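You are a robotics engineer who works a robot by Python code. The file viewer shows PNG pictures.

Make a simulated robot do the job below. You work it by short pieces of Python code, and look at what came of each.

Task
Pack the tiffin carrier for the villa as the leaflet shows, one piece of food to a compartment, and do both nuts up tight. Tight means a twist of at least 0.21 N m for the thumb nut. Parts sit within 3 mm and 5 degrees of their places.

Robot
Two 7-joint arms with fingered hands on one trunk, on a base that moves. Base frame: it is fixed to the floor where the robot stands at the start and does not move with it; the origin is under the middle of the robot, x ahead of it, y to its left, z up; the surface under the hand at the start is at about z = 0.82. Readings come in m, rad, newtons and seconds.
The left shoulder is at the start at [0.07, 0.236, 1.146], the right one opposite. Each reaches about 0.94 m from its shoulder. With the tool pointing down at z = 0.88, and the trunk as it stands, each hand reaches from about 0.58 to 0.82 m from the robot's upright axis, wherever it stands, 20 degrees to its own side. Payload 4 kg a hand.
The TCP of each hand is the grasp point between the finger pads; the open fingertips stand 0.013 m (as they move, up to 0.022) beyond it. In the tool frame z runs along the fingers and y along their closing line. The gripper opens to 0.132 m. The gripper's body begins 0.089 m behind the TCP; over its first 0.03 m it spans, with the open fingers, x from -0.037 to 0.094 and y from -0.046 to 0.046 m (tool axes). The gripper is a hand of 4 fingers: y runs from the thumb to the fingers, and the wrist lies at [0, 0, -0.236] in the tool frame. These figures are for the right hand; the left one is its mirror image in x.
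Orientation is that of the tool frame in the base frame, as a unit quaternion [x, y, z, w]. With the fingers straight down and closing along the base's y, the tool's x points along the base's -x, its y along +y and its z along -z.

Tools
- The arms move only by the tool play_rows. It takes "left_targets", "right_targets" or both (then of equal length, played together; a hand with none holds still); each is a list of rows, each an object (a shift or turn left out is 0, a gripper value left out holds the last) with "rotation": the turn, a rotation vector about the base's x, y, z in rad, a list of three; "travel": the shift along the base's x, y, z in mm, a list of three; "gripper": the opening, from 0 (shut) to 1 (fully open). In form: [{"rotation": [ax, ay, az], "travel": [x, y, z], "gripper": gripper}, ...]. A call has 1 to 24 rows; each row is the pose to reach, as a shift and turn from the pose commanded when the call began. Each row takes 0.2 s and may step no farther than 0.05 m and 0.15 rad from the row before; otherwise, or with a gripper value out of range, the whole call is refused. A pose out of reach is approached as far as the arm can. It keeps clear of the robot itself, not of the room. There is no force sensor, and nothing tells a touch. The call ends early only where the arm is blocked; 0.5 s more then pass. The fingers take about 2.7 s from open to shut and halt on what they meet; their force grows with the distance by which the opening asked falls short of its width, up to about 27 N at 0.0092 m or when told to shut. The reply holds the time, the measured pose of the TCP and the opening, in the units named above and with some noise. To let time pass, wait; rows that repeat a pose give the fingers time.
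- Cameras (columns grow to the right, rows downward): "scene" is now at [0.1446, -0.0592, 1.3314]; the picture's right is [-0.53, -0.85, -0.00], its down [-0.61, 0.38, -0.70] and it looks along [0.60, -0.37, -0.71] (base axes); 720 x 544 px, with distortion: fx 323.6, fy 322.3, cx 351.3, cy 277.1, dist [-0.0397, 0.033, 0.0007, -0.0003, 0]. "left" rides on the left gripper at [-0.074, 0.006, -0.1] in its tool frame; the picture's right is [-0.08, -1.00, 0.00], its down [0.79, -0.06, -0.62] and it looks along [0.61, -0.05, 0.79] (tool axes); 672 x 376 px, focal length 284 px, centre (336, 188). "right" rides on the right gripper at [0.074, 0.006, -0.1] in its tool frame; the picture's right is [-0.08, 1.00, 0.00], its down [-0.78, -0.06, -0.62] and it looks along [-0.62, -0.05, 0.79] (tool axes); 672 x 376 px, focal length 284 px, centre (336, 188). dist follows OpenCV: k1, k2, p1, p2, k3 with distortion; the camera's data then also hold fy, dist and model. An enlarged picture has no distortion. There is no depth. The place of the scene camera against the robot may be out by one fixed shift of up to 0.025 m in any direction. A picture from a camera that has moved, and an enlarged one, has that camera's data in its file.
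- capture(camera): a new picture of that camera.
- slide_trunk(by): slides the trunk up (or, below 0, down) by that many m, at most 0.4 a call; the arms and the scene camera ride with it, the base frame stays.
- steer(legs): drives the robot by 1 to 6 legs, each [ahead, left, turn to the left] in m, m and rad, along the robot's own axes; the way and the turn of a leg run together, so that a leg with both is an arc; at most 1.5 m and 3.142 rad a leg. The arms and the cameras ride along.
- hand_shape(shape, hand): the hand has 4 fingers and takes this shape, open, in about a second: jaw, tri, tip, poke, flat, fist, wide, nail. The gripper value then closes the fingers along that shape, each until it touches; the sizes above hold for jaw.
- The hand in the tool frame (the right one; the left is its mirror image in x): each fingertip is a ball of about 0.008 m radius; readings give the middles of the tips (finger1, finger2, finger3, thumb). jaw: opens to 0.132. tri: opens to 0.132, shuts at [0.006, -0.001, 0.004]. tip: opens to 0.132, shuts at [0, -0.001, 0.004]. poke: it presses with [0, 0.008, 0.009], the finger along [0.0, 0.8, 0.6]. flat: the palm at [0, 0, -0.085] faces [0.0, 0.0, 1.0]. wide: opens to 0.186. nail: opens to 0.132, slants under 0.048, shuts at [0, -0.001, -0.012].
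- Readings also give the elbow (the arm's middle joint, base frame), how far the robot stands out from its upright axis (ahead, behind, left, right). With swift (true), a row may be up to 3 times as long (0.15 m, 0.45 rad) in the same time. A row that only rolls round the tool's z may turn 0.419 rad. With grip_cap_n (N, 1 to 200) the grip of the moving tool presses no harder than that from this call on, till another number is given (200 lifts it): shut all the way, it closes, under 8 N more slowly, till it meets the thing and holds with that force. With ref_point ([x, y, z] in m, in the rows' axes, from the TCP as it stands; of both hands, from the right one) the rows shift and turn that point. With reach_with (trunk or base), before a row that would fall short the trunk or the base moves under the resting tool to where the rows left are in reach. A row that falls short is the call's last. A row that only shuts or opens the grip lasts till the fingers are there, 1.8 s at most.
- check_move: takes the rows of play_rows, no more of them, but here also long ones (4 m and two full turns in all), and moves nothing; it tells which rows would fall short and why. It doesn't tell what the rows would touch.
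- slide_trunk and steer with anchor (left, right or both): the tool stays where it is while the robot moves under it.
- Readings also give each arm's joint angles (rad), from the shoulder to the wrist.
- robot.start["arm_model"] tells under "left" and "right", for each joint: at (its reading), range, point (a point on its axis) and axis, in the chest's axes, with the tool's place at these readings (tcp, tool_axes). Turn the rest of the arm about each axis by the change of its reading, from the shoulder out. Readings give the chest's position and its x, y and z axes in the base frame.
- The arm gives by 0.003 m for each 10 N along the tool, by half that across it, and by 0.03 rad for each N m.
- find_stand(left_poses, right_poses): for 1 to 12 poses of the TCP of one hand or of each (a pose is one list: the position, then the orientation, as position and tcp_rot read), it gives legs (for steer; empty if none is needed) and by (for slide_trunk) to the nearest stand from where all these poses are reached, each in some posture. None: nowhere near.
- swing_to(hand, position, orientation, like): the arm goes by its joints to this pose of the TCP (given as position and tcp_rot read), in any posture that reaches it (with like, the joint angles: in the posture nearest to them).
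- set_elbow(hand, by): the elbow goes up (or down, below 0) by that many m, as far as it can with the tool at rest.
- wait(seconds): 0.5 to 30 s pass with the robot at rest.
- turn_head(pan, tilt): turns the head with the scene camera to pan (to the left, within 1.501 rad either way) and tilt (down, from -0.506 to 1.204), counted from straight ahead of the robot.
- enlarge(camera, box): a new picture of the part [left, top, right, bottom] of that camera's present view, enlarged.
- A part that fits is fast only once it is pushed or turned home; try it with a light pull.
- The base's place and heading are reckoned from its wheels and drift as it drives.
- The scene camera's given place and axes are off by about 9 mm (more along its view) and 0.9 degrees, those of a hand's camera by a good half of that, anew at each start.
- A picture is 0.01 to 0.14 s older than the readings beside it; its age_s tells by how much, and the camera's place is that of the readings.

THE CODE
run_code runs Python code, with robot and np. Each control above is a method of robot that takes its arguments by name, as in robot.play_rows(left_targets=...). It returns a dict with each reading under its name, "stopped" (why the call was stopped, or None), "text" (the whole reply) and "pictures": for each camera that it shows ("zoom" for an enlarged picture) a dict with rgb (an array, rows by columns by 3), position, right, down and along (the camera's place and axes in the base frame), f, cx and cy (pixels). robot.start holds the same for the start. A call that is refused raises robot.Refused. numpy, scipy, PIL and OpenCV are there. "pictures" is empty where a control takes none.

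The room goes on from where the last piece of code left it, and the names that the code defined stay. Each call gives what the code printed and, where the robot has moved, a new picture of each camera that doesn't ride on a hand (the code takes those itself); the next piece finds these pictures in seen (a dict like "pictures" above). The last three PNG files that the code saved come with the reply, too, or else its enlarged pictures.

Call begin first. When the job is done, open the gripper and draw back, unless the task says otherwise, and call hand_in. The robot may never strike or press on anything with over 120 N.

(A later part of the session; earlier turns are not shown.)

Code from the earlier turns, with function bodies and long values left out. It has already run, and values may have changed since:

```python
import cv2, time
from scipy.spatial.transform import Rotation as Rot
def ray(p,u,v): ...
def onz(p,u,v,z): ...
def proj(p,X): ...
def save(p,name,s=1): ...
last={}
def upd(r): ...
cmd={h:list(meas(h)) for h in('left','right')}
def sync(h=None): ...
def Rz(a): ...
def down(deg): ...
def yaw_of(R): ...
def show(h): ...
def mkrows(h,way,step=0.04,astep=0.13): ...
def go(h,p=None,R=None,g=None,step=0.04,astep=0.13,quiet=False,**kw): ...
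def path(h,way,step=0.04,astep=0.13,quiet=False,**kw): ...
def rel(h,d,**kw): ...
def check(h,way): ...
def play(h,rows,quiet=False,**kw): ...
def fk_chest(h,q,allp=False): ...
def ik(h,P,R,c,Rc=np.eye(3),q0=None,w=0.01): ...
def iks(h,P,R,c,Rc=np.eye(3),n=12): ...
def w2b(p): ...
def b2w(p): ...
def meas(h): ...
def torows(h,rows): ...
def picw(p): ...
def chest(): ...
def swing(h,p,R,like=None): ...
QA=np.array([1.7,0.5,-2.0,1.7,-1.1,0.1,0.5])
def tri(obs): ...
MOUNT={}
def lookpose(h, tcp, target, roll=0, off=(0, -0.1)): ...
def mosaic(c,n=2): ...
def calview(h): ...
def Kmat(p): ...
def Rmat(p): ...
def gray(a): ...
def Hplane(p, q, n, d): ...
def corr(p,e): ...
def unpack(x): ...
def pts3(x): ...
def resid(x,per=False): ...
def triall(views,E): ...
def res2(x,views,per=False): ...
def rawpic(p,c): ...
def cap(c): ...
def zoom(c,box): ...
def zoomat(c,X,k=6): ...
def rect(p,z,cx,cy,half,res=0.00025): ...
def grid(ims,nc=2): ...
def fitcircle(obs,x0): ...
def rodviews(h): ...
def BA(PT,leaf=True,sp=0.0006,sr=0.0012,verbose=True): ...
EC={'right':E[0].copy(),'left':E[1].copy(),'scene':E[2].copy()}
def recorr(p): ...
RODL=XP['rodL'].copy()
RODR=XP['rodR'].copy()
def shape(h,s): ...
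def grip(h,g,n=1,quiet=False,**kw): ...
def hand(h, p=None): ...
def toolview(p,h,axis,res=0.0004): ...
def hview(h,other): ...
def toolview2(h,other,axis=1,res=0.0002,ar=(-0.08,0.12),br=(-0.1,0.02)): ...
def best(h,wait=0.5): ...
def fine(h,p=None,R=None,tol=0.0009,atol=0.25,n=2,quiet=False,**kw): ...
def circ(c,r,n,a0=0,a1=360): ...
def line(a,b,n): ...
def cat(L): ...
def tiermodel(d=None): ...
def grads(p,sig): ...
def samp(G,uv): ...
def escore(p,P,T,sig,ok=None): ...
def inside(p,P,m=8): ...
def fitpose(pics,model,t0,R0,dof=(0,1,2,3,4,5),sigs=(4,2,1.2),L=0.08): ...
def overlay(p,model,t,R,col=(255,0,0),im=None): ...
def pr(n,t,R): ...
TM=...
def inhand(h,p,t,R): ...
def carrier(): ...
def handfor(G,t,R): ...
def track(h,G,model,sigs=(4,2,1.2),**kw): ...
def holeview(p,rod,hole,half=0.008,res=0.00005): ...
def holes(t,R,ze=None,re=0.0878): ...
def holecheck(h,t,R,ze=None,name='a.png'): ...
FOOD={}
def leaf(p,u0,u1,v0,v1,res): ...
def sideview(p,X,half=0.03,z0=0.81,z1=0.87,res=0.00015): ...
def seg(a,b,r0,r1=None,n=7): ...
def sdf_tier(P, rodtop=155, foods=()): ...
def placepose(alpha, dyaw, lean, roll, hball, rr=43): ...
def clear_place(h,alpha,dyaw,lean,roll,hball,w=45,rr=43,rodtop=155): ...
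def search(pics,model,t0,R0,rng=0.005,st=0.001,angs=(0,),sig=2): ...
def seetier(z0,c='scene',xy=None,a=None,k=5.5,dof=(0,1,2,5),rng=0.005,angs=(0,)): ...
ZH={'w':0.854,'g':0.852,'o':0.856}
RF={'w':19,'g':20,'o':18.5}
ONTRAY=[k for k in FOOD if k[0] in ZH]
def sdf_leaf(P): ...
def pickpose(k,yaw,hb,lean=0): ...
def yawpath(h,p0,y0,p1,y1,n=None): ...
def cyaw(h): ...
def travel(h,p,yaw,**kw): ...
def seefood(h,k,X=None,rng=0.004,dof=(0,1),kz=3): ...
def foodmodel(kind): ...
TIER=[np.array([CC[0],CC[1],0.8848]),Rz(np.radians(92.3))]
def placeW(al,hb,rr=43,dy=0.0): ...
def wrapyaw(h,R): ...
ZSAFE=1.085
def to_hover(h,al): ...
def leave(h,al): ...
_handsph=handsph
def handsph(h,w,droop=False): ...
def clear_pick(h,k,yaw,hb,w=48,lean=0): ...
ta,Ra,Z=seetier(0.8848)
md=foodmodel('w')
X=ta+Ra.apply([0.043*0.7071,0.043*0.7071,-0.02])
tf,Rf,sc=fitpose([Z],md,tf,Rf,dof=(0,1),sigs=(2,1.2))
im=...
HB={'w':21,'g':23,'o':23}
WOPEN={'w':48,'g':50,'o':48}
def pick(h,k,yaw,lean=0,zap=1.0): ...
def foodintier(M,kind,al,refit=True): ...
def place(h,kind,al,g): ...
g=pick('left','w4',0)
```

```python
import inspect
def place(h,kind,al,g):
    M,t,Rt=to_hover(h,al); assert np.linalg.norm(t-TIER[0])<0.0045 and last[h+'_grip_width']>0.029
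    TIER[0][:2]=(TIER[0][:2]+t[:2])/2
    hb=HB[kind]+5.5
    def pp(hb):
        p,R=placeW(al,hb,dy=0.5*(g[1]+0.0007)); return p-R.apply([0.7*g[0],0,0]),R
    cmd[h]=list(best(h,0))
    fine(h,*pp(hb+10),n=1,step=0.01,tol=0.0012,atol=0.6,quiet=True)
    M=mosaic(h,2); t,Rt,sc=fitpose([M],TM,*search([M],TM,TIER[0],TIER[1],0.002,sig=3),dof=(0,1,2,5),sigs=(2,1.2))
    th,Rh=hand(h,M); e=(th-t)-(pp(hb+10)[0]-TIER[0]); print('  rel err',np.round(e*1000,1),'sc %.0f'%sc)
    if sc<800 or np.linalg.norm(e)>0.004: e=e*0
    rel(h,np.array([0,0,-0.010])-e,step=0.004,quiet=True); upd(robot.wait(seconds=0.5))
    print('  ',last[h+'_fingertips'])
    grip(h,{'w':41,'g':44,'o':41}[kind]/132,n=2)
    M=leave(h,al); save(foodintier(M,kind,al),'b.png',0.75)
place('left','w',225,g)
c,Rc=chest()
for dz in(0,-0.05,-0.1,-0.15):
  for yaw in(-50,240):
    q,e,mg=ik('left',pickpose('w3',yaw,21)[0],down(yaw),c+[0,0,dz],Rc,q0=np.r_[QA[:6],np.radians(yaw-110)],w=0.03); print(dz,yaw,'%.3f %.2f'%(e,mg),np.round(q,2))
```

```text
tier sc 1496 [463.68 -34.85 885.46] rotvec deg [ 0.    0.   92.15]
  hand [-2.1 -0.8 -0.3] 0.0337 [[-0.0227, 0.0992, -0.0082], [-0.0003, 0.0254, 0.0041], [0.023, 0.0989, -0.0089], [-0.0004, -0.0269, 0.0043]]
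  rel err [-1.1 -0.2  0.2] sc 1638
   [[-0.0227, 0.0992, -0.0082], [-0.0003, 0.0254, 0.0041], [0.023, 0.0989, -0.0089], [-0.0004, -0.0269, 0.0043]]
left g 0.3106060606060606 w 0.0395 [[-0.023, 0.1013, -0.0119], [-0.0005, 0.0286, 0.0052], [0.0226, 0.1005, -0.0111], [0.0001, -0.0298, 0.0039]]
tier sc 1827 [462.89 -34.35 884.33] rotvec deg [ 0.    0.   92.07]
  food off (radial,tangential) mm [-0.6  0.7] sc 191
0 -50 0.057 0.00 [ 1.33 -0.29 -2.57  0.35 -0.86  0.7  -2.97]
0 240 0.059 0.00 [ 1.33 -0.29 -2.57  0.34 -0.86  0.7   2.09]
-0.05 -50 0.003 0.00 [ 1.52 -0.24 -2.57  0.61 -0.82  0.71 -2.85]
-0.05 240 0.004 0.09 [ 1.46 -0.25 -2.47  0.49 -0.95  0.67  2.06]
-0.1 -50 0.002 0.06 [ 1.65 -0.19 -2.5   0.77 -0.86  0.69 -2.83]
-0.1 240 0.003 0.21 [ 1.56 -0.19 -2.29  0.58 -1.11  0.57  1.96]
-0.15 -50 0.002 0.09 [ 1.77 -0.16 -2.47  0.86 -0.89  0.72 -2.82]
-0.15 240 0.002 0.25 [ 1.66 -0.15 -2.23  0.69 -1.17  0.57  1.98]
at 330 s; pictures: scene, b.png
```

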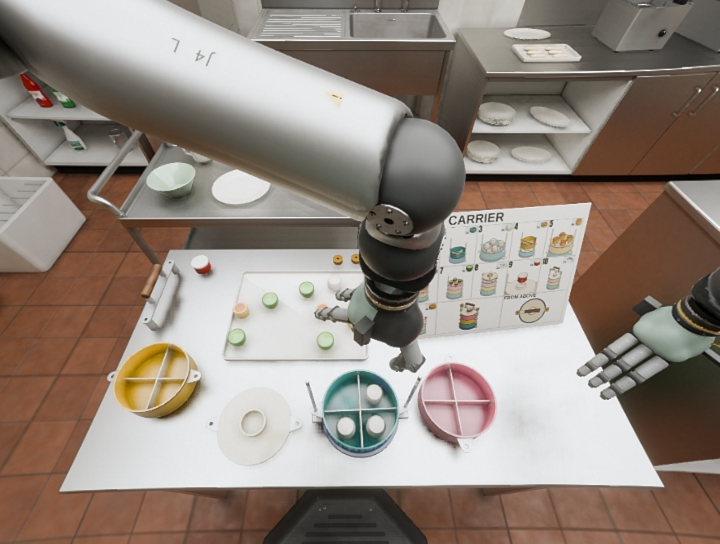

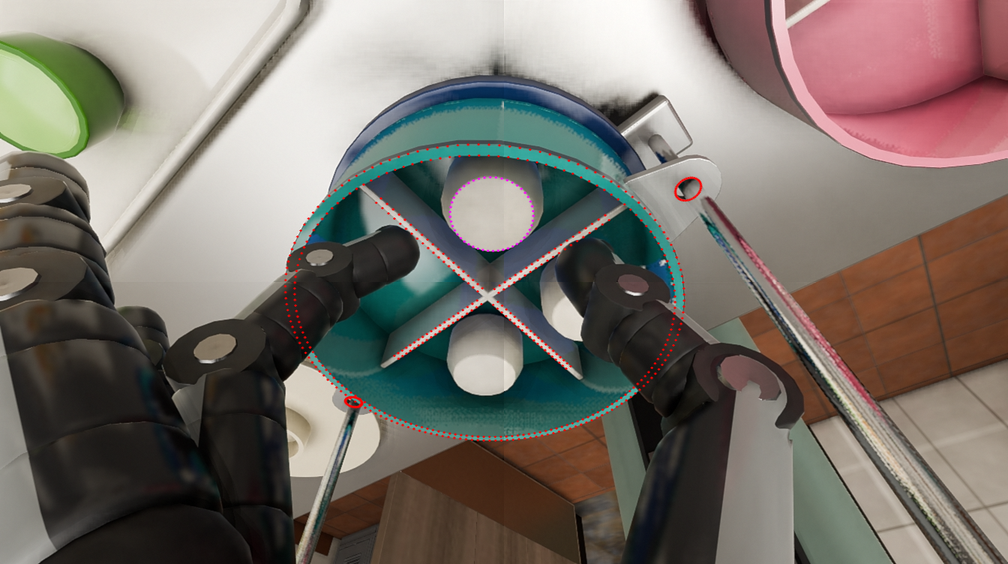

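```python
travel('left',[0.6,0.12,ZSAFE],30,quiet=True); travel('left',[0.64,0.14,1.02],235)
def trunk(by):
    r=upd(robot.slide_trunk(by=by,anchor='both')); print('trunk',r['stopped'],chest()[0],[l for l in r['text'].split('\n') if 'short' in l or 'keep' in l]); upd(robot.wait(seconds=0.5))
    for h in('left','right'):
        b=best(h,0); print('  ',h,np.round((b[0]-cmd[h][0])*1000,1)); cmd[h]=list(b)
trunk(-0.1)
g=pick('left','w3',237)
```

```text
left pos [0.6413 0.1414 1.0218] err mm [1.3 1.4 1.8] rot err deg [0.09 0.07 0.09] yaw -124.9 w 0.0403 t 339.3
trunk None [ 0.1251 -0.0011  1.2981] []
   left [ 0.9 -0.5  0.5]
   right [ 0.4 -0.6 -0.6]
  food w3 [792.4  25.  854. ] d [ 4.1 -3.9  0. ] sc 29
left at [0.7939 0.025  0.8486] err [ 0.9  0.4 -0.9] [-0.31  0.09  0.33] it 1
  food w3 [792.8  26.6 854. ] d [0.4 1.5 0. ] sc 44
  before close, food in tool [ 0.5 -2.  -5.6]
left g 0.18 w 0.0347 [[-0.0227, 0.0966, -0.0066], [-0.0002, 0.0244, 0.005], [0.0226, 0.0965, -0.0068], [0.0006, -0.0269, 0.0039]]
  food w3 [794.9  24.7 854. ] d [ 2.2 -1.8  0. ] sc 45
  food w3 [795.6  24.3 892.7] d [0.2 0.7 0. ] sc 71
  food in tool [ 0.7  0.5 -5.6] w 0.0347
at 354 s; pictures: scene, a.png
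```

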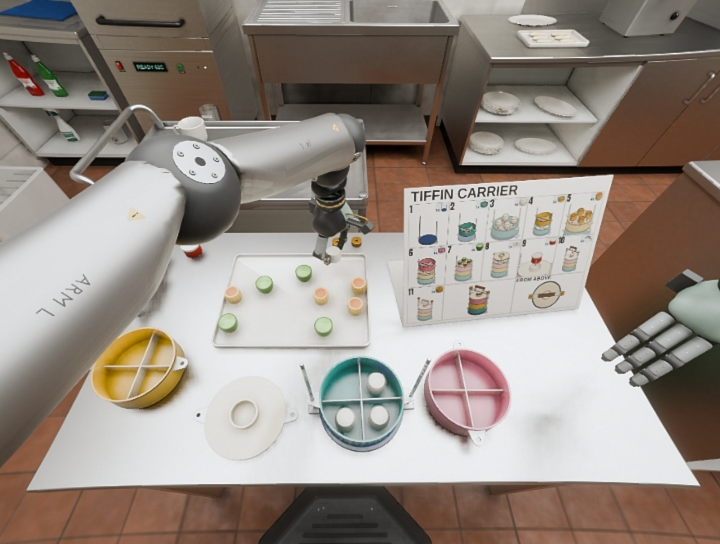

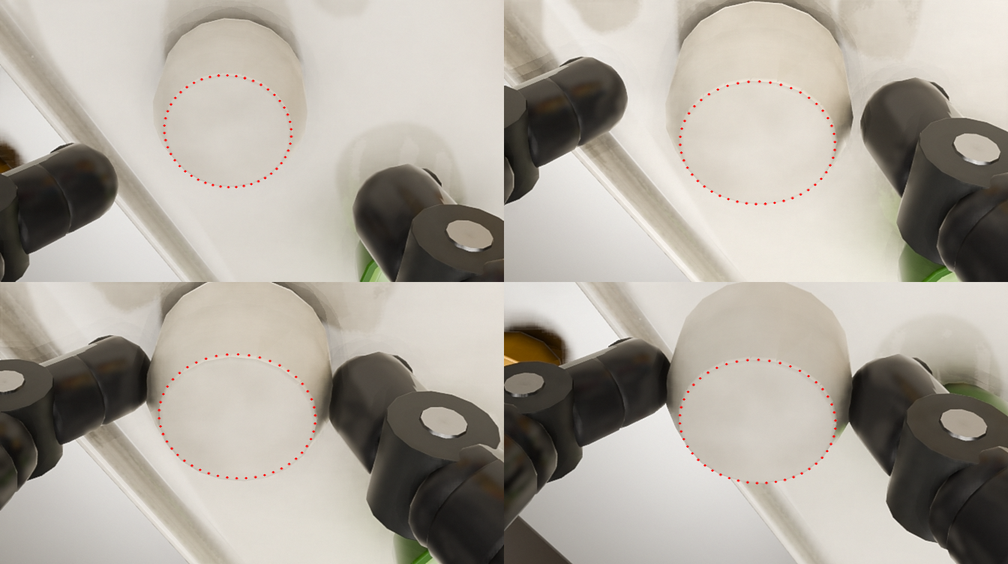

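```python
path('left',[(cmd['left'][0]+[0,0,0.03],None),([0.66,0.1,0.96],down(227))],step=0.025)
trunk(0.1)
place('left','w',315,g)
travel('left',[0.58,0.25,ZSAFE],150)
def inspect_tier(z0,kind):
    upd(robot.wait(seconds=0.5)); ta,Ra,Z=seetier(z0,k=5); md=foodmodel(kind); im=overlay(Z,TM,ta,Ra)
    for al in(45,135,225,315):
        X=ta+Ra.apply([0.043*np.cos(np.radians(al)),0.043*np.sin(np.radians(al)),-0.047+ZH[kind]-0.824])
        tf,Rf=search([Z],md,X,Rot.identity(),0.006,0.0007,sig=2); tf,Rf,sc=fitpose([Z],md,tf,Rf,dof=(0,1),sigs=(2,1.2)); print(al,'radial,tangential',np.round(Rz(-np.radians(al)).apply(Ra.inv().apply(tf-X))[:2]*1000,1))
        im=overlay(Z,md,tf,Rf,(255,0,255),im)
    save(im,'a.png',1.5); return ta,Ra
ta,Ra=inspect_tier(0.8848,'w')
```

```text
left pos [0.6635 0.1009 0.9585] err mm [ 3.5  0.9 -1.5] rot err deg [-0.37  0.18  0.05] yaw -133.0 w 0.0344 t 357.2
trunk None [ 0.126  -0.0012  1.395 ] []
   left [ 4.   0.1 -1.4]
   right [ 0.1  0.3 -0. ]
tier sc 1193 [462.04 -35.24 885.45] rotvec deg [ 0.    0.   92.12]
  hand [-1.7 -0.2  1. ] 0.0342 [[-0.0234, 0.0947, -0.0073], [-0.0002, 0.0244, 0.005], [0.0229, 0.0947, -0.0068], [0.0006, -0.0269, 0.0039]]
  rel err [ 0.5 -0.6 -1. ] sc 1212
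   [[-0.0234, 0.0947, -0.0073], [-0.0002, 0.0244, 0.005], [0.0229, 0.0947, -0.0068], [0.0006, -0.0269, 0.0039]]
left g 0.3106060606060606 w 0.0409 [[-0.0234, 0.0947, -0.0073], [-0.0003, 0.0263, 0.0044], [0.0229, 0.0947, -0.0068], [0.0004, -0.0292, 0.003]]
tier sc 1235 [460.69 -36.72 884.92] rotvec deg [ 0.    0.   92.08]
  food off (radial,tangential) mm [ 2.7 -0.8] sc 176
left pos [0.5793 0.2497 1.0871] err mm [-0.7 -0.3  2.1] rot err deg [-0.24 -0.08 -0.07] yaw 149.9 w 0.0402 t 381.4
tier(scene) sc 2167 [459.28 -34.38 886.54] rotvec deg [ 0.   0.  92.2]
45 radial,tangential [0.4 0.8]
135 radial,tangential [-0.5 -0.6]
225 radial,tangential [1.1 0.9]
315 radial,tangential [ 1.8 -1.1]
at 382 s; pictures: scene, b.png, a.png
```

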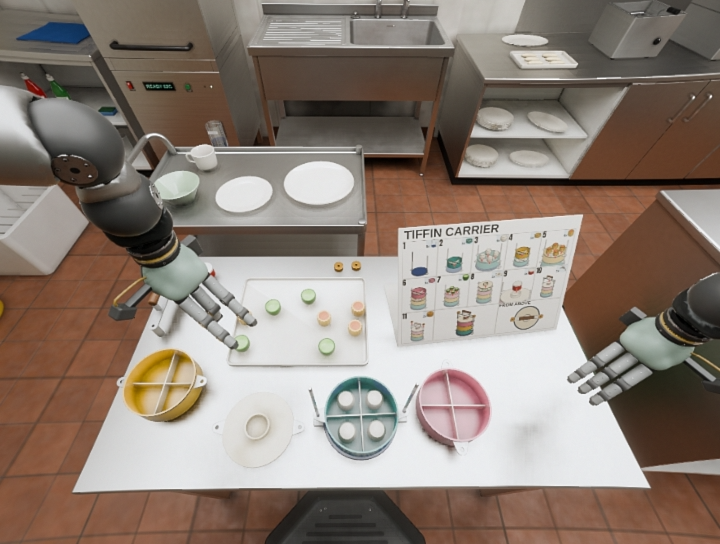

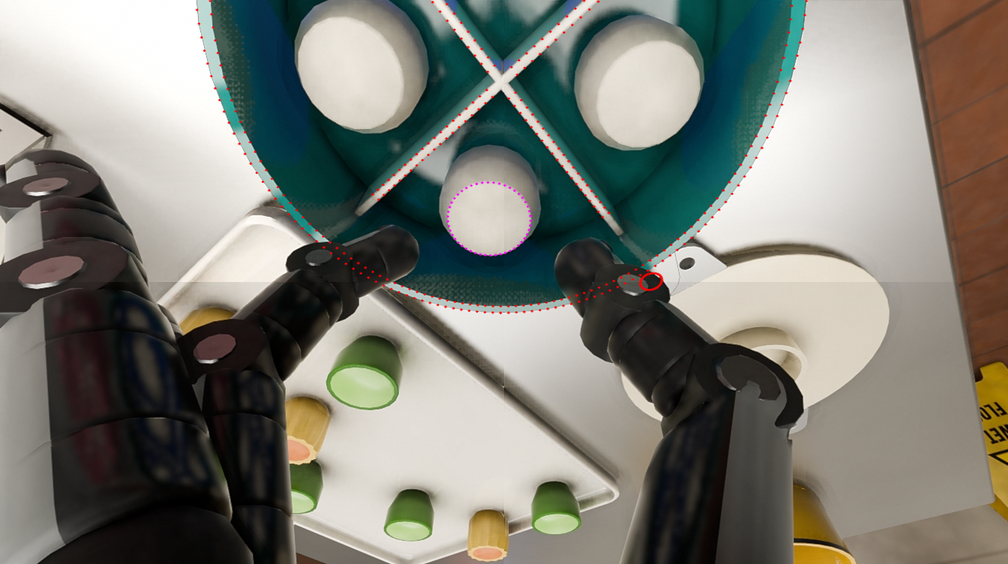

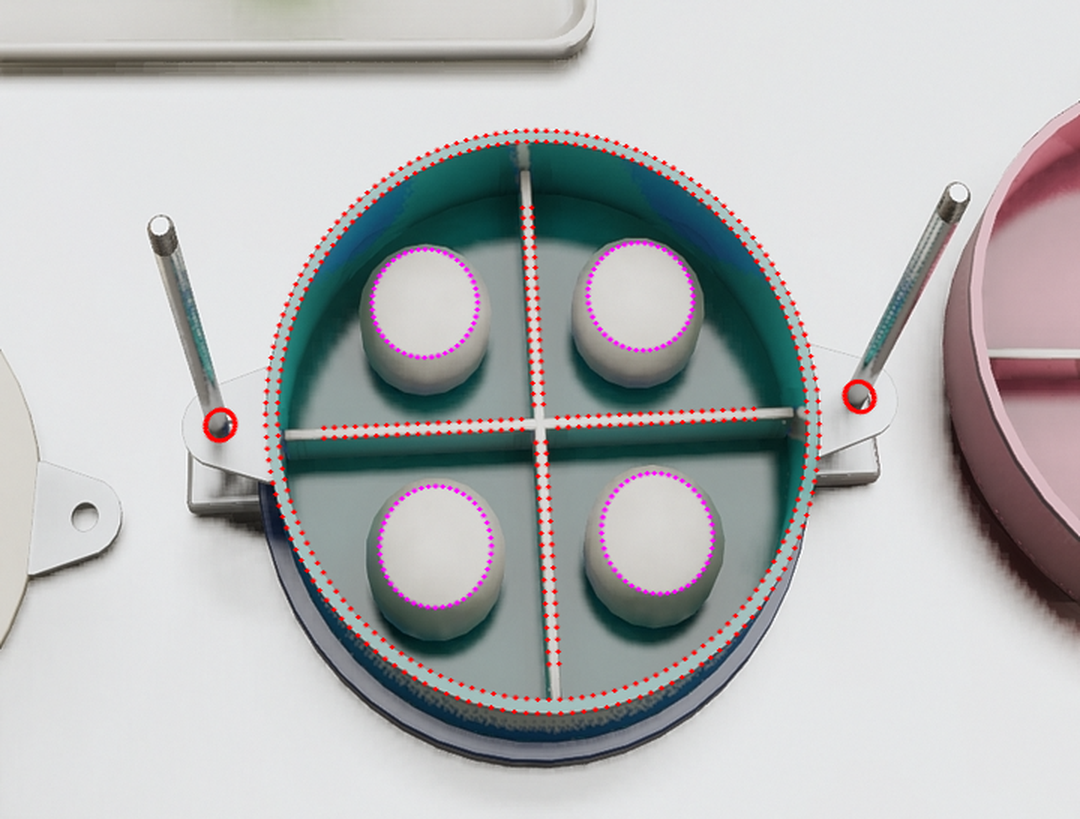

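```python
EC['left'][:3]+=MOUNT['left'][1].T@np.array([0.0014,0,0])
def tipsoverlay(h):
    M=mosaic(h,2); t,R=hand(h,M); im=M['rgb'].copy(); im=(255*(im/255.)**0.7).astype(np.uint8)
    for i,f in enumerate(last[h+'_fingertips']):
        X=t+R.apply(f); d=X-M['position']; d/=np.linalg.norm(d); a=np.cross(d,[0,0,1.]); a/=np.linalg.norm(a); b=np.cross(d,a); r=0.0087 if i==3 else 0.008
        th=np.linspace(0,2*np.pi,40)[:,None]
        for u,v in proj(M,X+r*(np.cos(th)*a+np.sin(th)*b)): cv2.circle(im,(int(u),int(v)),1,(255,0,0),-1)
    return im
im=tipsoverlay('left'); save(im[220:480,400:940],'a.png',2.2)
shape('right','tip'); grip('right',0.3); upd(robot.wait(seconds=0.5)); im=tipsoverlay('right'); save(im[220:480,400:940],'b.png',2.2)
ty,Ry,Z=seetier(0.8735,xy=[0.536,0.412],a=90,k=4.5,rng=0.012,angs=range(-12,13,3)); save(overlay(Z,TM,ty,Ry),'c.png')
```

```text
right tip 0.1308 [[0.0223, 0.1003, -0.0113], [0.0005, 0.0749, 0.0036], [-0.0223, 0.101, -0.011], [0.0004, -0.0766, 0.0025]]
right g 0.3 w 0.041 [[0.023, 0.1025, -0.0122], [0.0006, 0.0278, 0.0041], [-0.0223, 0.101, -0.011], [-0.0001, -0.0305, 0.0028]]
tier(scene) sc 2065 [528.66 400.18 875.21] rotvec deg [ 0.    0.   90.09]
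at 387 s; pictures: scene, a.png, b.png, c.png
```

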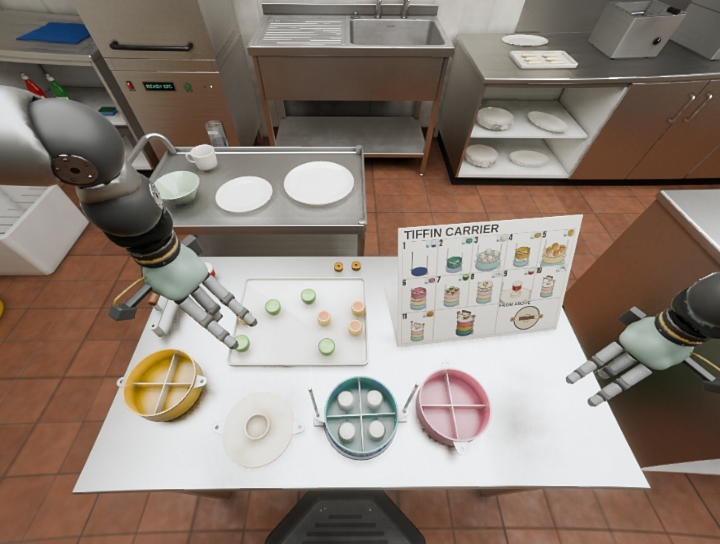

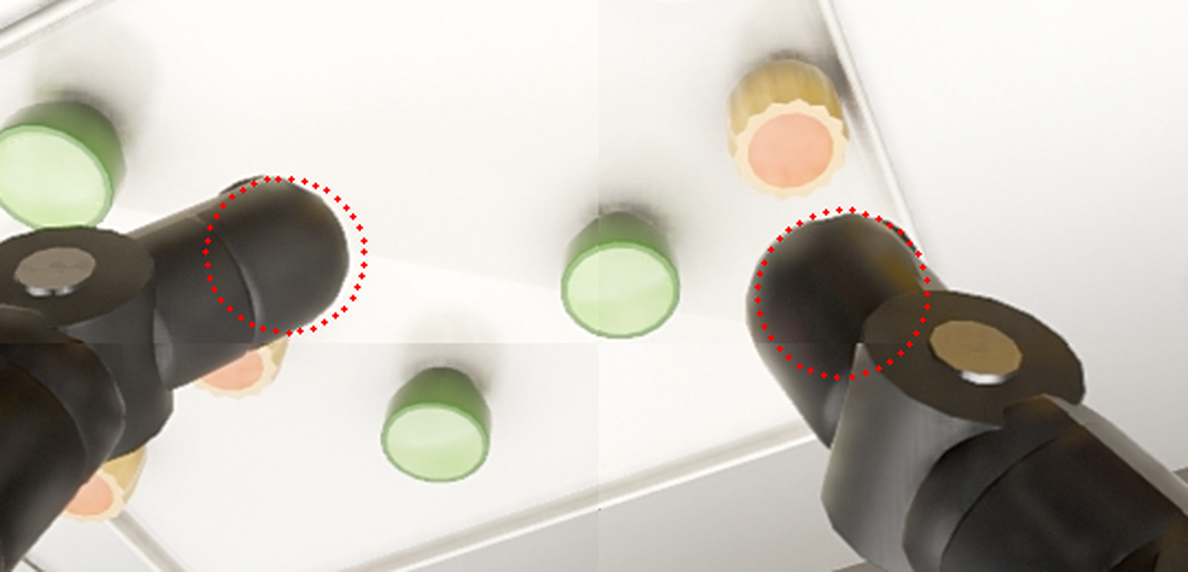

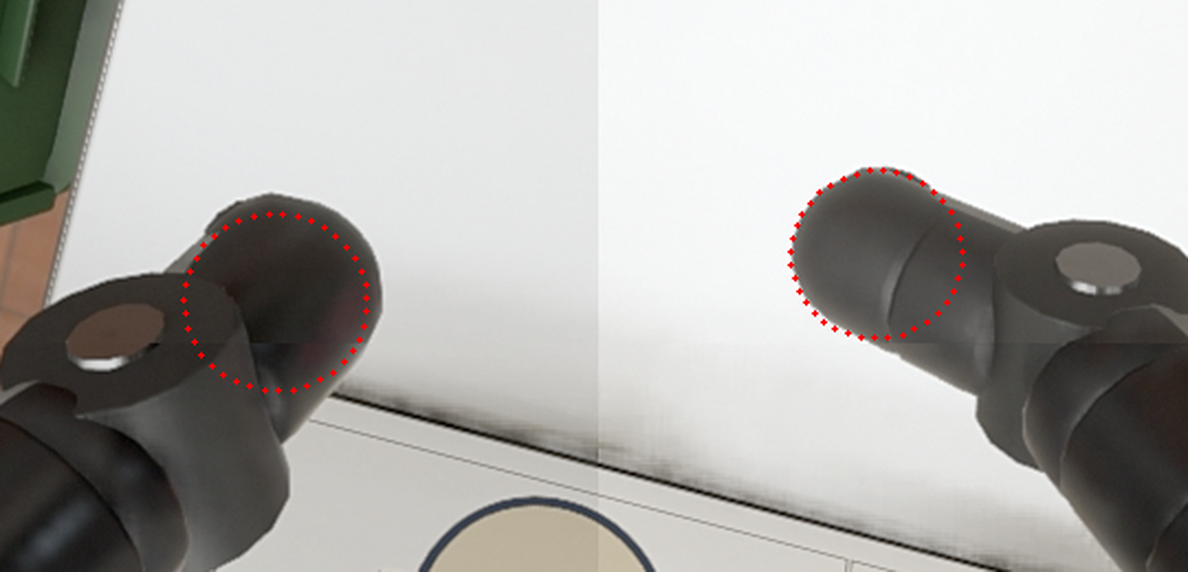

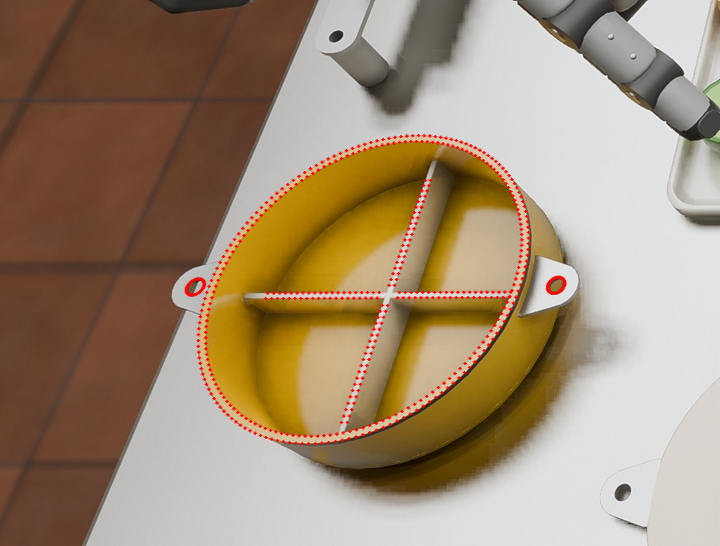

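```python
EC['left'][:3]+=MOUNT['left'][1].T@np.array([0,-0.0006,0])
def rodmodel(p,rod,L=0.05):
    d=rod[:2]-p['position'][:2]; d/=np.linalg.norm(d); e=np.array([d[1],-d[0],0])*0.003
    return cat([circ([0,0,0],0.002,30),line(e+[0,0,-0.003],e+[0,0,-L],20),line(-e+[0,0,-0.003],-e+[0,0,-L],20)])
def seerod(c,rod,rng=0.004,L=0.04):
    Z=zoomat(c,rod,6); md=rodmodel(Z,rod,L); t,R=search([Z],md,rod,Rot.identity(),rng,0.0004,sig=1.5); t,R,sc=fitpose([Z],md,t,R,dof=(0,1),sigs=(1.5,1.0))
    u,v=proj(Z,t)[0]; return t,(Z,u,v),holeview(Z,t,None)
def seerods(c,store=None):
    a=seerod(c,RODL); b=seerod(c,RODR); d=a[0]-b[0]
    print(c,'rodL',np.round(a[0]*1000,1),'rodR',np.round(b[0]*1000,1),'dist %.1f ang %.2f'%(np.linalg.norm(d)*1000,np.degrees(np.arctan2(d[1],d[0]))))
    return a,b
RODL=RODL+[0.0005,-0.001,0]; RODR=RODR+[0.0005,-0.001,0]
obs=[seerods('scene')]
shape('left','wide')
travel('left',[0.47,-0.03,1.11],137); upd(robot.wait(seconds=0.5)); obs.append(seerods('left'))
travel('left',[0.45,-0.01,1.11],170); upd(robot.wait(seconds=0.5)); obs.append(seerods('left'))
travel('left',[0.48,0.0,1.11],90); upd(robot.wait(seconds=0.5)); obs.append(seerods('left'))
for i in(0,1): print(tri([o[i][1] for o in obs[1:]]))
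save(grid([o[i][2] for i in(0,1) for o in obs],4),'a.png')
```

```text
scene rodL [ 457.1   54.1 1039.8] rodR [ 463.8 -121.7 1039.8] dist 175.9 ang 92.19
left wide 0.1455 [[-0.023, 0.1004, -0.0102], [-0.0001, 0.0928, -0.0061], [0.0229, 0.1007, -0.0105], [-0.0006, -0.0943, -0.0102]]
left pos [ 0.47   -0.0313  1.1096] err mm [-0.  -1.3 -0.4] rot err deg [-0.06  0.25  0.16] yaw 137.2 w 0.1854 t 389.9
left rodL [ 453.4   50.1 1039.8] rodR [ 465.  -123.2 1039.8] dist 173.6 ang 93.81
left pos [ 0.4511 -0.0106  1.1101] err mm [ 1.1 -0.6  0.1] rot err deg [ 0.01 -0.11  0.18] yaw 170.2 w 0.1854 t 391.9
left rodL [ 460.5   53.9 1039.8] rodR [ 467.3 -123.7 1039.8] dist 177.7 ang 92.20
left pos [ 0.4793 -0.0011  1.1097] err mm [-0.7 -1.1 -0.3] rot err deg [-0.04  0.32 -0.22] yaw 89.8 w 0.1854 t 395.1
left rodL [ 458.8   53.  1039.8] rodR [ 465.6 -123.8 1039.8] dist 176.9 ang 92.20
(array([0.4574, 0.0522, 1.0401]), array([4.3876, 2.9715, 1.6542]))
(array([ 0.4655, -0.1219,  1.0417]), array([1.0063, 0.7884, 0.3366]))
at 396 s; pictures: scene, a.png
```

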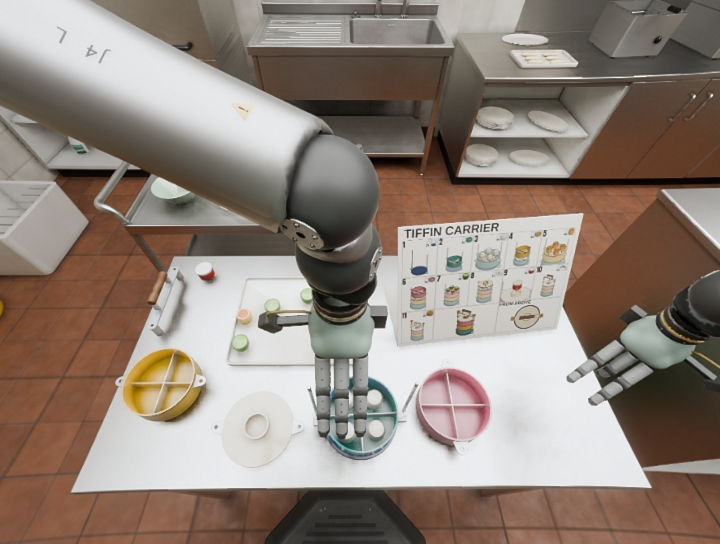

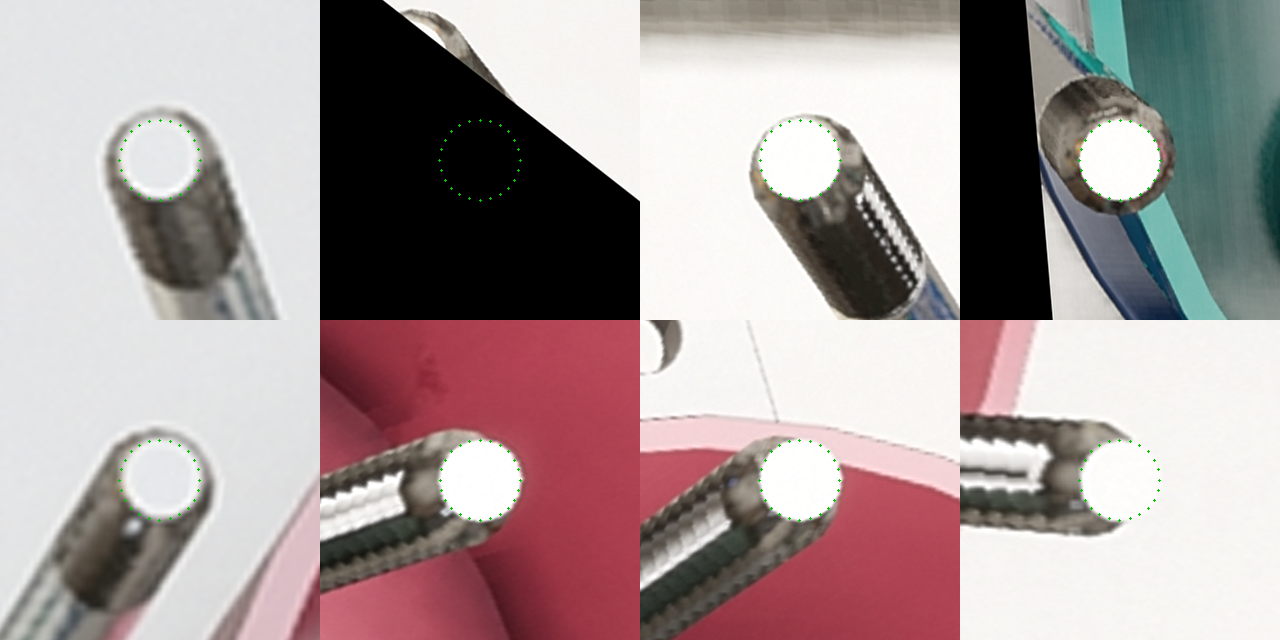

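```python
RODL=np.array([0.4590,0.0532,1.0413]); RODR=np.array([0.4656,-0.1223,1.0413]); CC,CA=carrier()
def handtier(h,t0,R0,rng=0.004,dof=(0,1,2,5)):
    M=mosaic(h,2); t,R,sc=fitpose([M],TM,*search([M],TM,t0,R0,rng,sig=3),dof=dof,sigs=(3,2,1.2)); pr('tier sc %.0f'%sc,t,R); return M,t,R
def ang(R): x=R.apply([1,0,0]); return np.degrees(np.arctan2(x[1],x[0]))
w=[([0.52,0.2,1.11],down(120)),([0.53,0.38,1.02],down(135)),([ty[0],ty[1],0.92],down(135))]
t=check('left',w); assert 'every row' in t,t
path('left',w); upd(robot.wait(seconds=0.5))
M,ty,Ry=handtier('left',np.array([ty[0],ty[1],0.874]),Ry)
cmd['left']=list(best('left',0))
fine('left',[ty[0],ty[1],ty[2]-0.010],down(ang(Ry)+45),n=1,step=0.015,atol=0.6)
M,ty,Ry=handtier('left',ty,Ry,0.002); print(inhand('left',M,ty,Ry)[0])
save(overlay(M,TM,ty,Ry),'a.png',0.75)
```

```text
left pos [0.5263 0.3983 0.9203] err mm [-2.3 -1.9  0.3] rot err deg [-0.16  0.28 -0.04] yaw 135.0 w 0.1854 t 399.3
tier sc 1829 [530.77 400.47 873.76] rotvec deg [ 0.    0.   90.05]
left at [0.531  0.3994 0.8634] err [ 0.2 -1.1 -0.4] [-0.19 -0.15 -0.06] it 1
tier sc 1942 [530.91 399.7  872.09] rotvec deg [ 0.    0.   90.06]
[-0.0007 -0.0003 -0.009 ]
at 403 s; pictures: scene, a.png
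```

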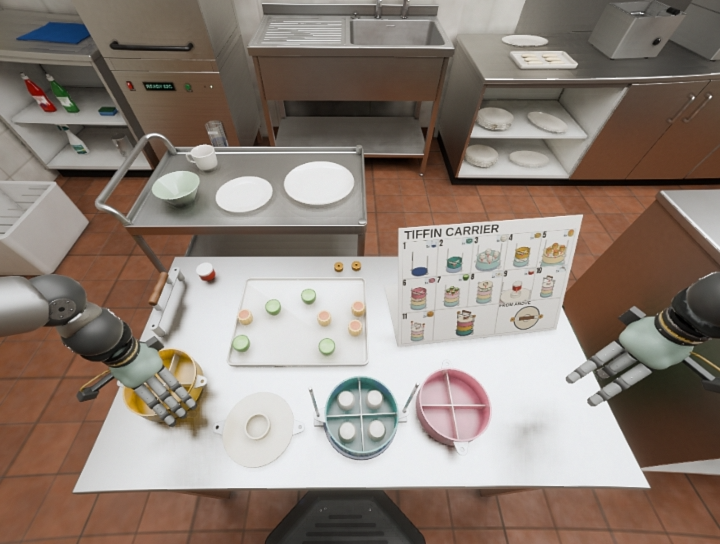

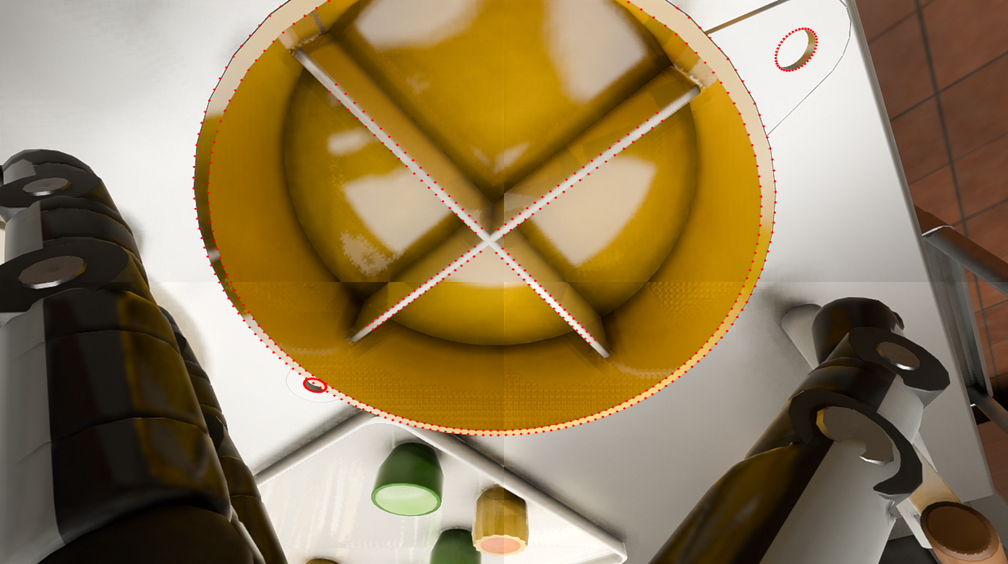

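```python
G=inhand('left',M,ty,Ry)
rel('left',[0,0,-0.001],quiet=True)
grip('left',0.86,grip_cap_n=12); grip('left',0.6,n=2)
G,M,t,R=track('left',G,TM)
rel('left',[0,0,0.03],step=0.007,quiet=True); upd(robot.wait(seconds=0.5))
G,M,t,R=track('left',G,TM)
assert t[2]>0.895
Rt=Rz(np.radians(CA)); p,R=handfor(G,[CC[0],CC[1],1.118],Rt)
w=[(cmd['left'][0]+[0,0,0.1],None),([0.54,0.25,1.108],R),([0.5,0.05,1.108],R),(p,R)]
t=check('left',w); assert 'every row' in t,t
path('left',w,step=0.03); upd(robot.wait(seconds=0.5))
G,M,t,R=track('left',G,TM)
fine('left',*handfor(G,[CC[0],CC[1],1.059],Rt),step=0.015,n=1)
G,M,t,R=track('left',G,TM); holecheck('left',t,R)
```

```text
left g 0.86 w 0.1577 [[-0.0239, 0.0879, -0.0031], [-0.0006, 0.089, -0.0033], [0.0231, 0.0878, -0.0027], [-0.0001, -0.0894, -0.0052]]
left g 0.6 w 0.1477 [[-0.0224, 0.079, 0.0015], [0.0003, 0.0834, 0.0], [0.0229, 0.0789, 0.0018], [-0.0004, -0.082, -0.0012]]
  part [530.56 399.39 872.13] rotvec deg [-0.12 -0.05 90.08]
  slip mm [-0.11  1.1  -0.28] deg [-0.06  0.07 -0.01] score 1885 w 0.1477
  part [530.09 400.33 901.41] rotvec deg [ 0.32  0.35 90.03]
  slip mm [-0.04 -0.48  1.01] deg [-0.2  -0.32  0.02] score 1898 w 0.1441
left pos [ 0.4618 -0.0361  1.1095] err mm [-1.5 -1.2 -0.2] rot err deg [-0.12  0.3   0.34] yaw 137.4 w 0.1438 t 413.7
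  part [ 463.13  -38.03 1115.46] rotvec deg [ 0.54  0.47 92.42]
  slip mm [ 0.29 -0.05  0.91] deg [-0.18 -0.31  0.02] score 1962 w 0.1438
left at [ 0.4641 -0.0341  1.0521] err [1.  0.7 0.5] [-0.26 -0.02 -0.22] it 1
  part [ 463.28  -33.93 1059.26] rotvec deg [-0.15  0.1  91.96]
  slip mm [-0.03  0.07 -0.  ] deg [ 0.06 -0.05 -0.03] score 1930 w 0.1438
  holeL-rod [1.3 0.6 8.6] holeR-rod [0.7 0.6 9.1]
at 417 s; pictures: scene, a.png
```

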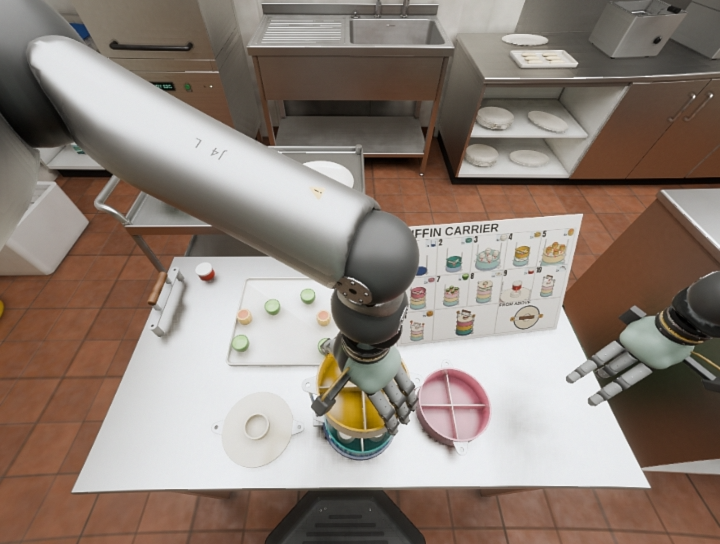

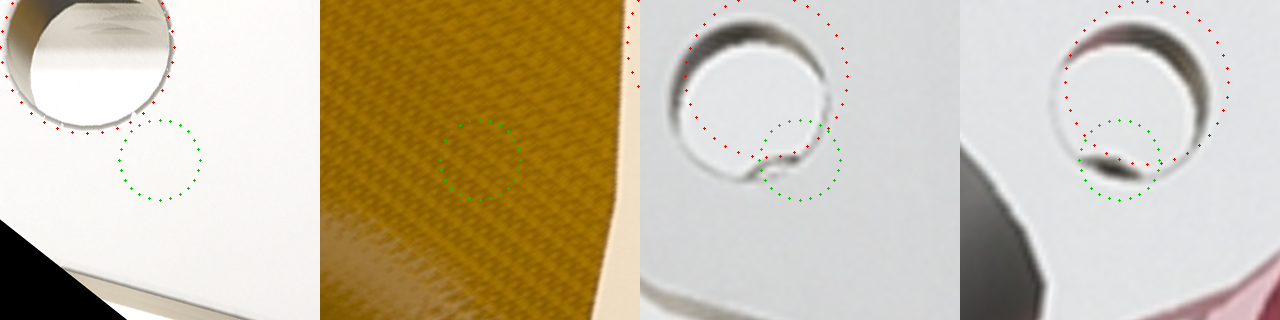

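```python
rel('left',[-0.0013,-0.0006,-0.004],step=0.002,quiet=True); upd(robot.wait(seconds=0.5))
G,M,t,R=track('left',G,TM); holecheck('left',t,R)
```

```text
part [ 464.04  -35.54 1056.44] rotvec deg [-0.71  0.16 91.99]
  slip mm [ 0.02 -0.1  -0.02] deg [0.01 0.53 0.01] score 1900 w 0.1447
  holeL-rod [ 2.1 -1.1  5.1] holeR-rod [ 1.5 -1.1  6.8]
at 419 s; pictures: scene, a.png
```

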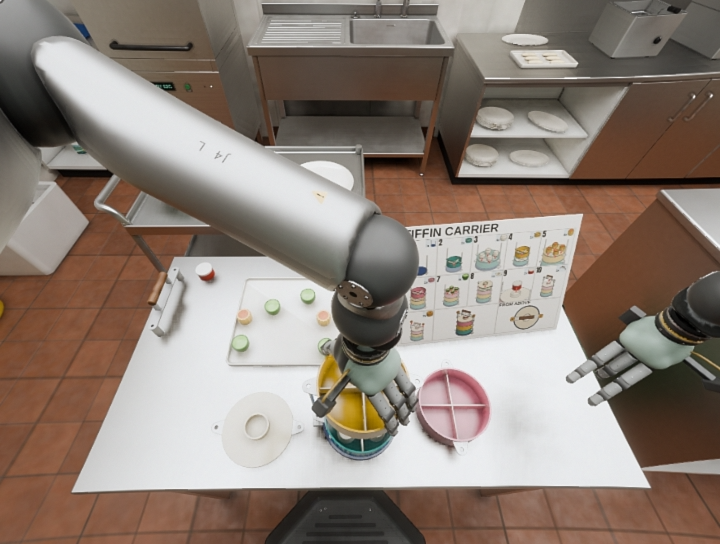

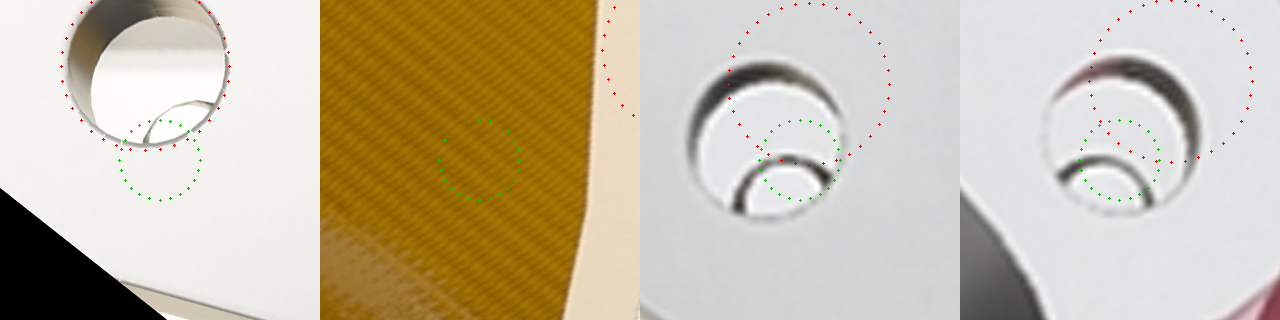

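```python
rel('left',[-0.0014,-0.0004,-0.0025],step=0.002,quiet=True); upd(robot.wait(seconds=0.5))
G,M,t,R=track('left',G,TM); holecheck('left',t,R)
```

```text
part [ 461.25  -34.16 1052.88] rotvec deg [-0.66  0.1  92.  ]
  slip mm [ 0.01 -0.01 -0.02] deg [-0.03 -0.05  0.02] score 1923 w 0.1447
  holeL-rod [-0.7  0.3  1.7] holeR-rod [-1.2  0.3  3.2]
at 420 s; pictures: scene, a.png
```

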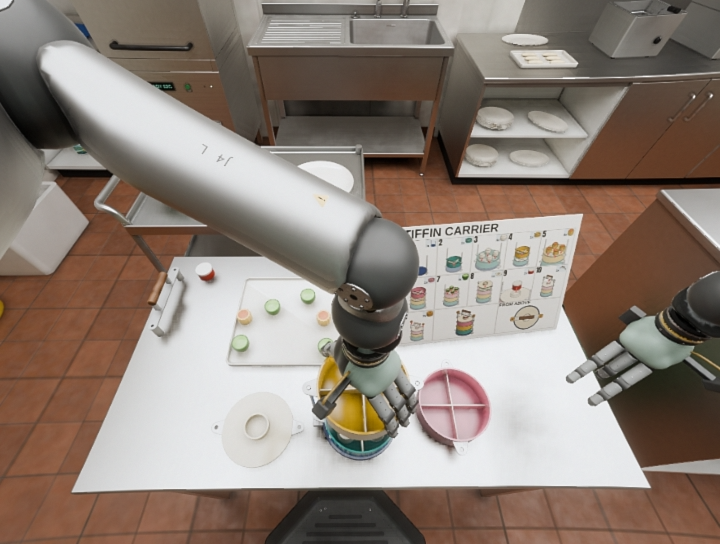

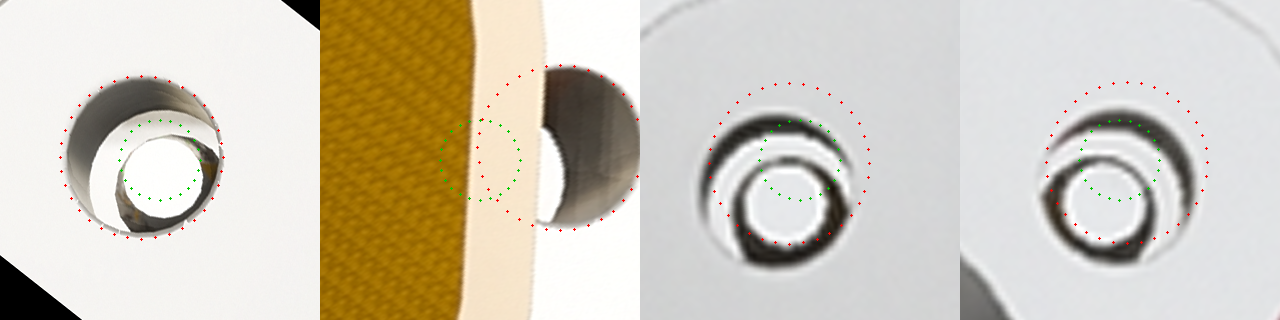

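```python
def slide(h,G,dzs,model,step=0.007):
    for dz in dzs:
        rel(h,[0,0,-dz],step=min(step,max(0.0015,dz/3)),quiet=True); upd(robot.wait(seconds=0.5))
        G,M,t,R=track(h,G,model)
    return G,M,t,R
G,M,t,R=slide('left',G,[0.008,0.03,0.035,0.032],TM)
save(overlay(M,TM,t,R),'a.png',0.75)
```

```text
part [ 460.28  -34.97 1045.57] rotvec deg [-0.62  0.08 91.88]
  slip mm [-0.01 -0.04 -0.05] deg [-0.04  0.02  0.01] score 1886 w 0.1449
  part [ 460.91  -33.01 1014.68] rotvec deg [-0.89  0.21 92.05]
  slip mm [ 0.01 -0.1   0.03] deg [-0.04  0.11 -0.03] score 1822 w 0.1455
  part [460.52 -34.73 979.63] rotvec deg [-0.67  0.16 92.1 ]
  slip mm [0.01 0.01 0.07] deg [ 0.02 -0.05 -0.01] score 1841 w 0.1455
  part [461.38 -33.67 947.41] rotvec deg [-1.15 -0.14 92.15]
  slip mm [-0.04 -0.43 -0.35] deg [ 0.33  0.4  -0.02] score 1850 w 0.1434
at 427 s; pictures: scene, a.png
```

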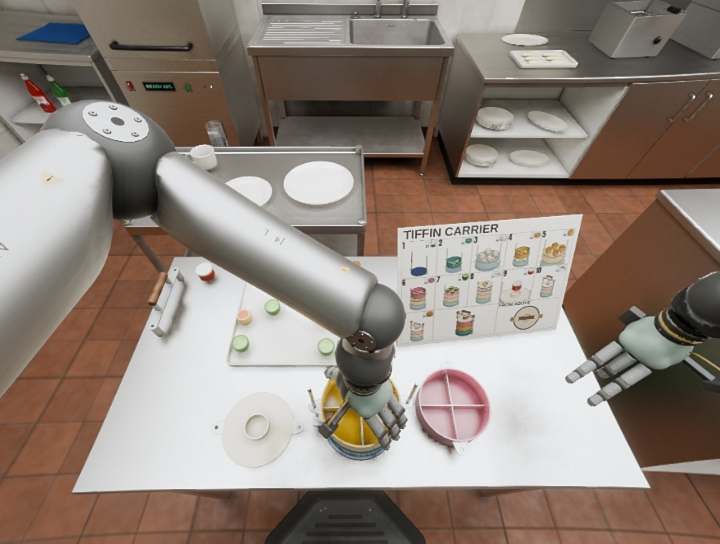

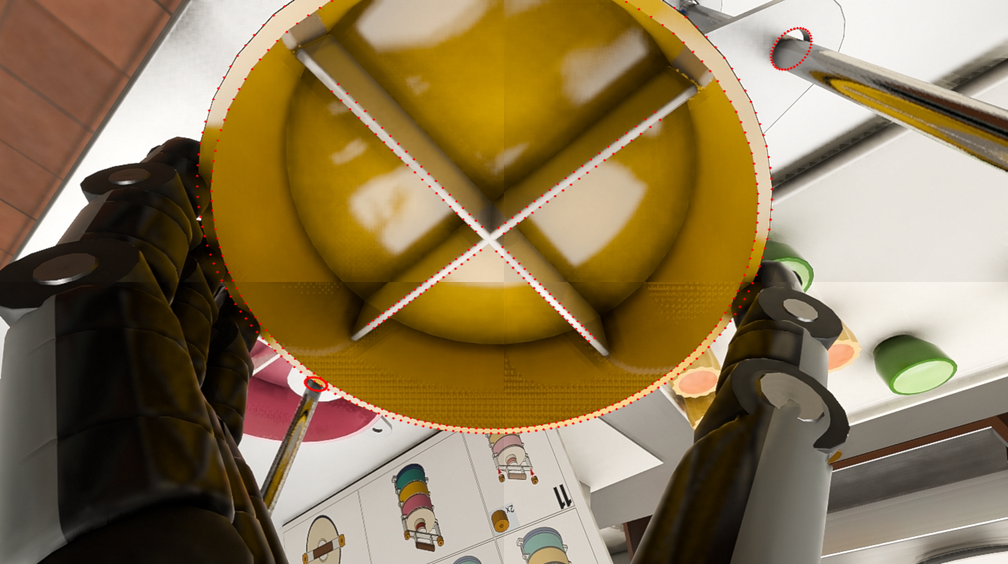

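```python
rel('left',[0,-0.0008,0],quiet=True)
G,M,t,R=slide('left',G,[0.006,0.003,0.002],TM)
save(overlay(M,TM,t,R),'a.png',0.75)
```

```text
part [462.63 -34.86 941.13] rotvec deg [ 0.24 -0.33 92.08]
  slip mm [0.01 0.06 0.19] deg [ 0.17 -1.32  0.02] score 1892 w 0.1463
  part [461.22 -33.62 936.96] rotvec deg [ 0.01  0.03 92.09]
  slip mm [0.02 0.27 0.47] deg [-0.37  0.29 -0.01] score 1876 w 0.1439
  part [461.67 -35.43 936.46] rotvec deg [-0.07  0.16 91.98]
  slip mm [-0.04 -0.01  0.01] deg [-0.    0.04  0.01] score 1873 w 0.1439
at 431 s; pictures: scene, a.png
```

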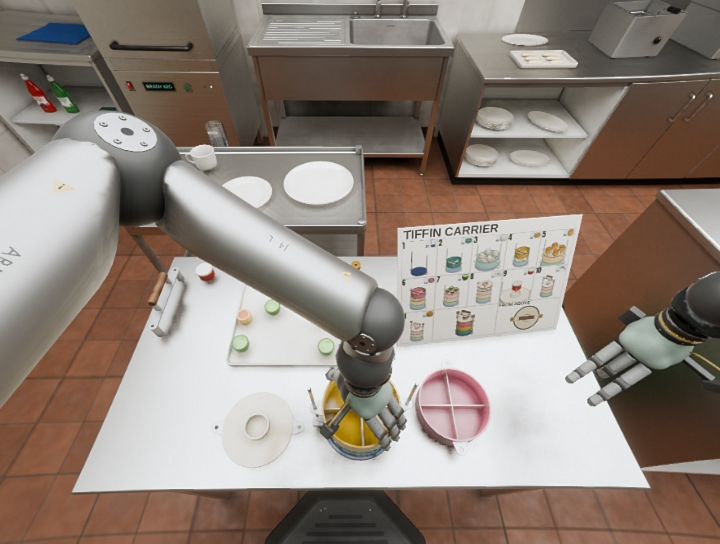

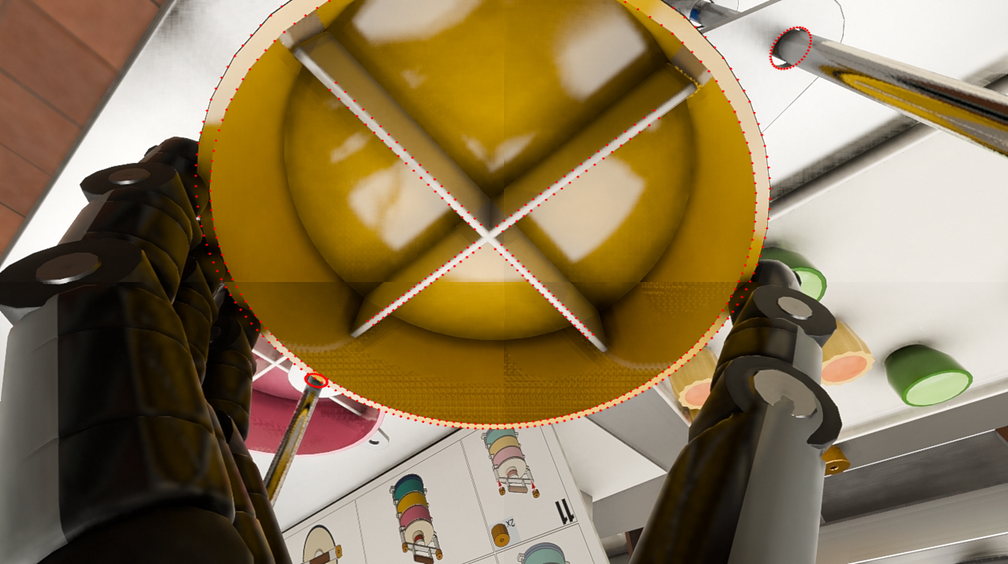

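```python
G,M,t,R=slide('left',G,[0.0015,0.0015],TM)
save(zoomat('scene',[CC[0]-0.05,CC[1],0.9],6),'a.png',1.4)
```

```text
part [461.53 -35.87 935.41] rotvec deg [-0.1   0.16 92.08]
  slip mm [0.   0.03 0.01] deg [-0.02 -0.02 -0.  ] score 1878 w 0.1439
  part [461.   -33.73 933.31] rotvec deg [-0.2   0.23 92.06]
  slip mm [ 0.01  0.43 -0.2 ] deg [-0.01  0.09 -0.  ] score 1865 w 0.1456
at 433 s; pictures: scene, a.png
```

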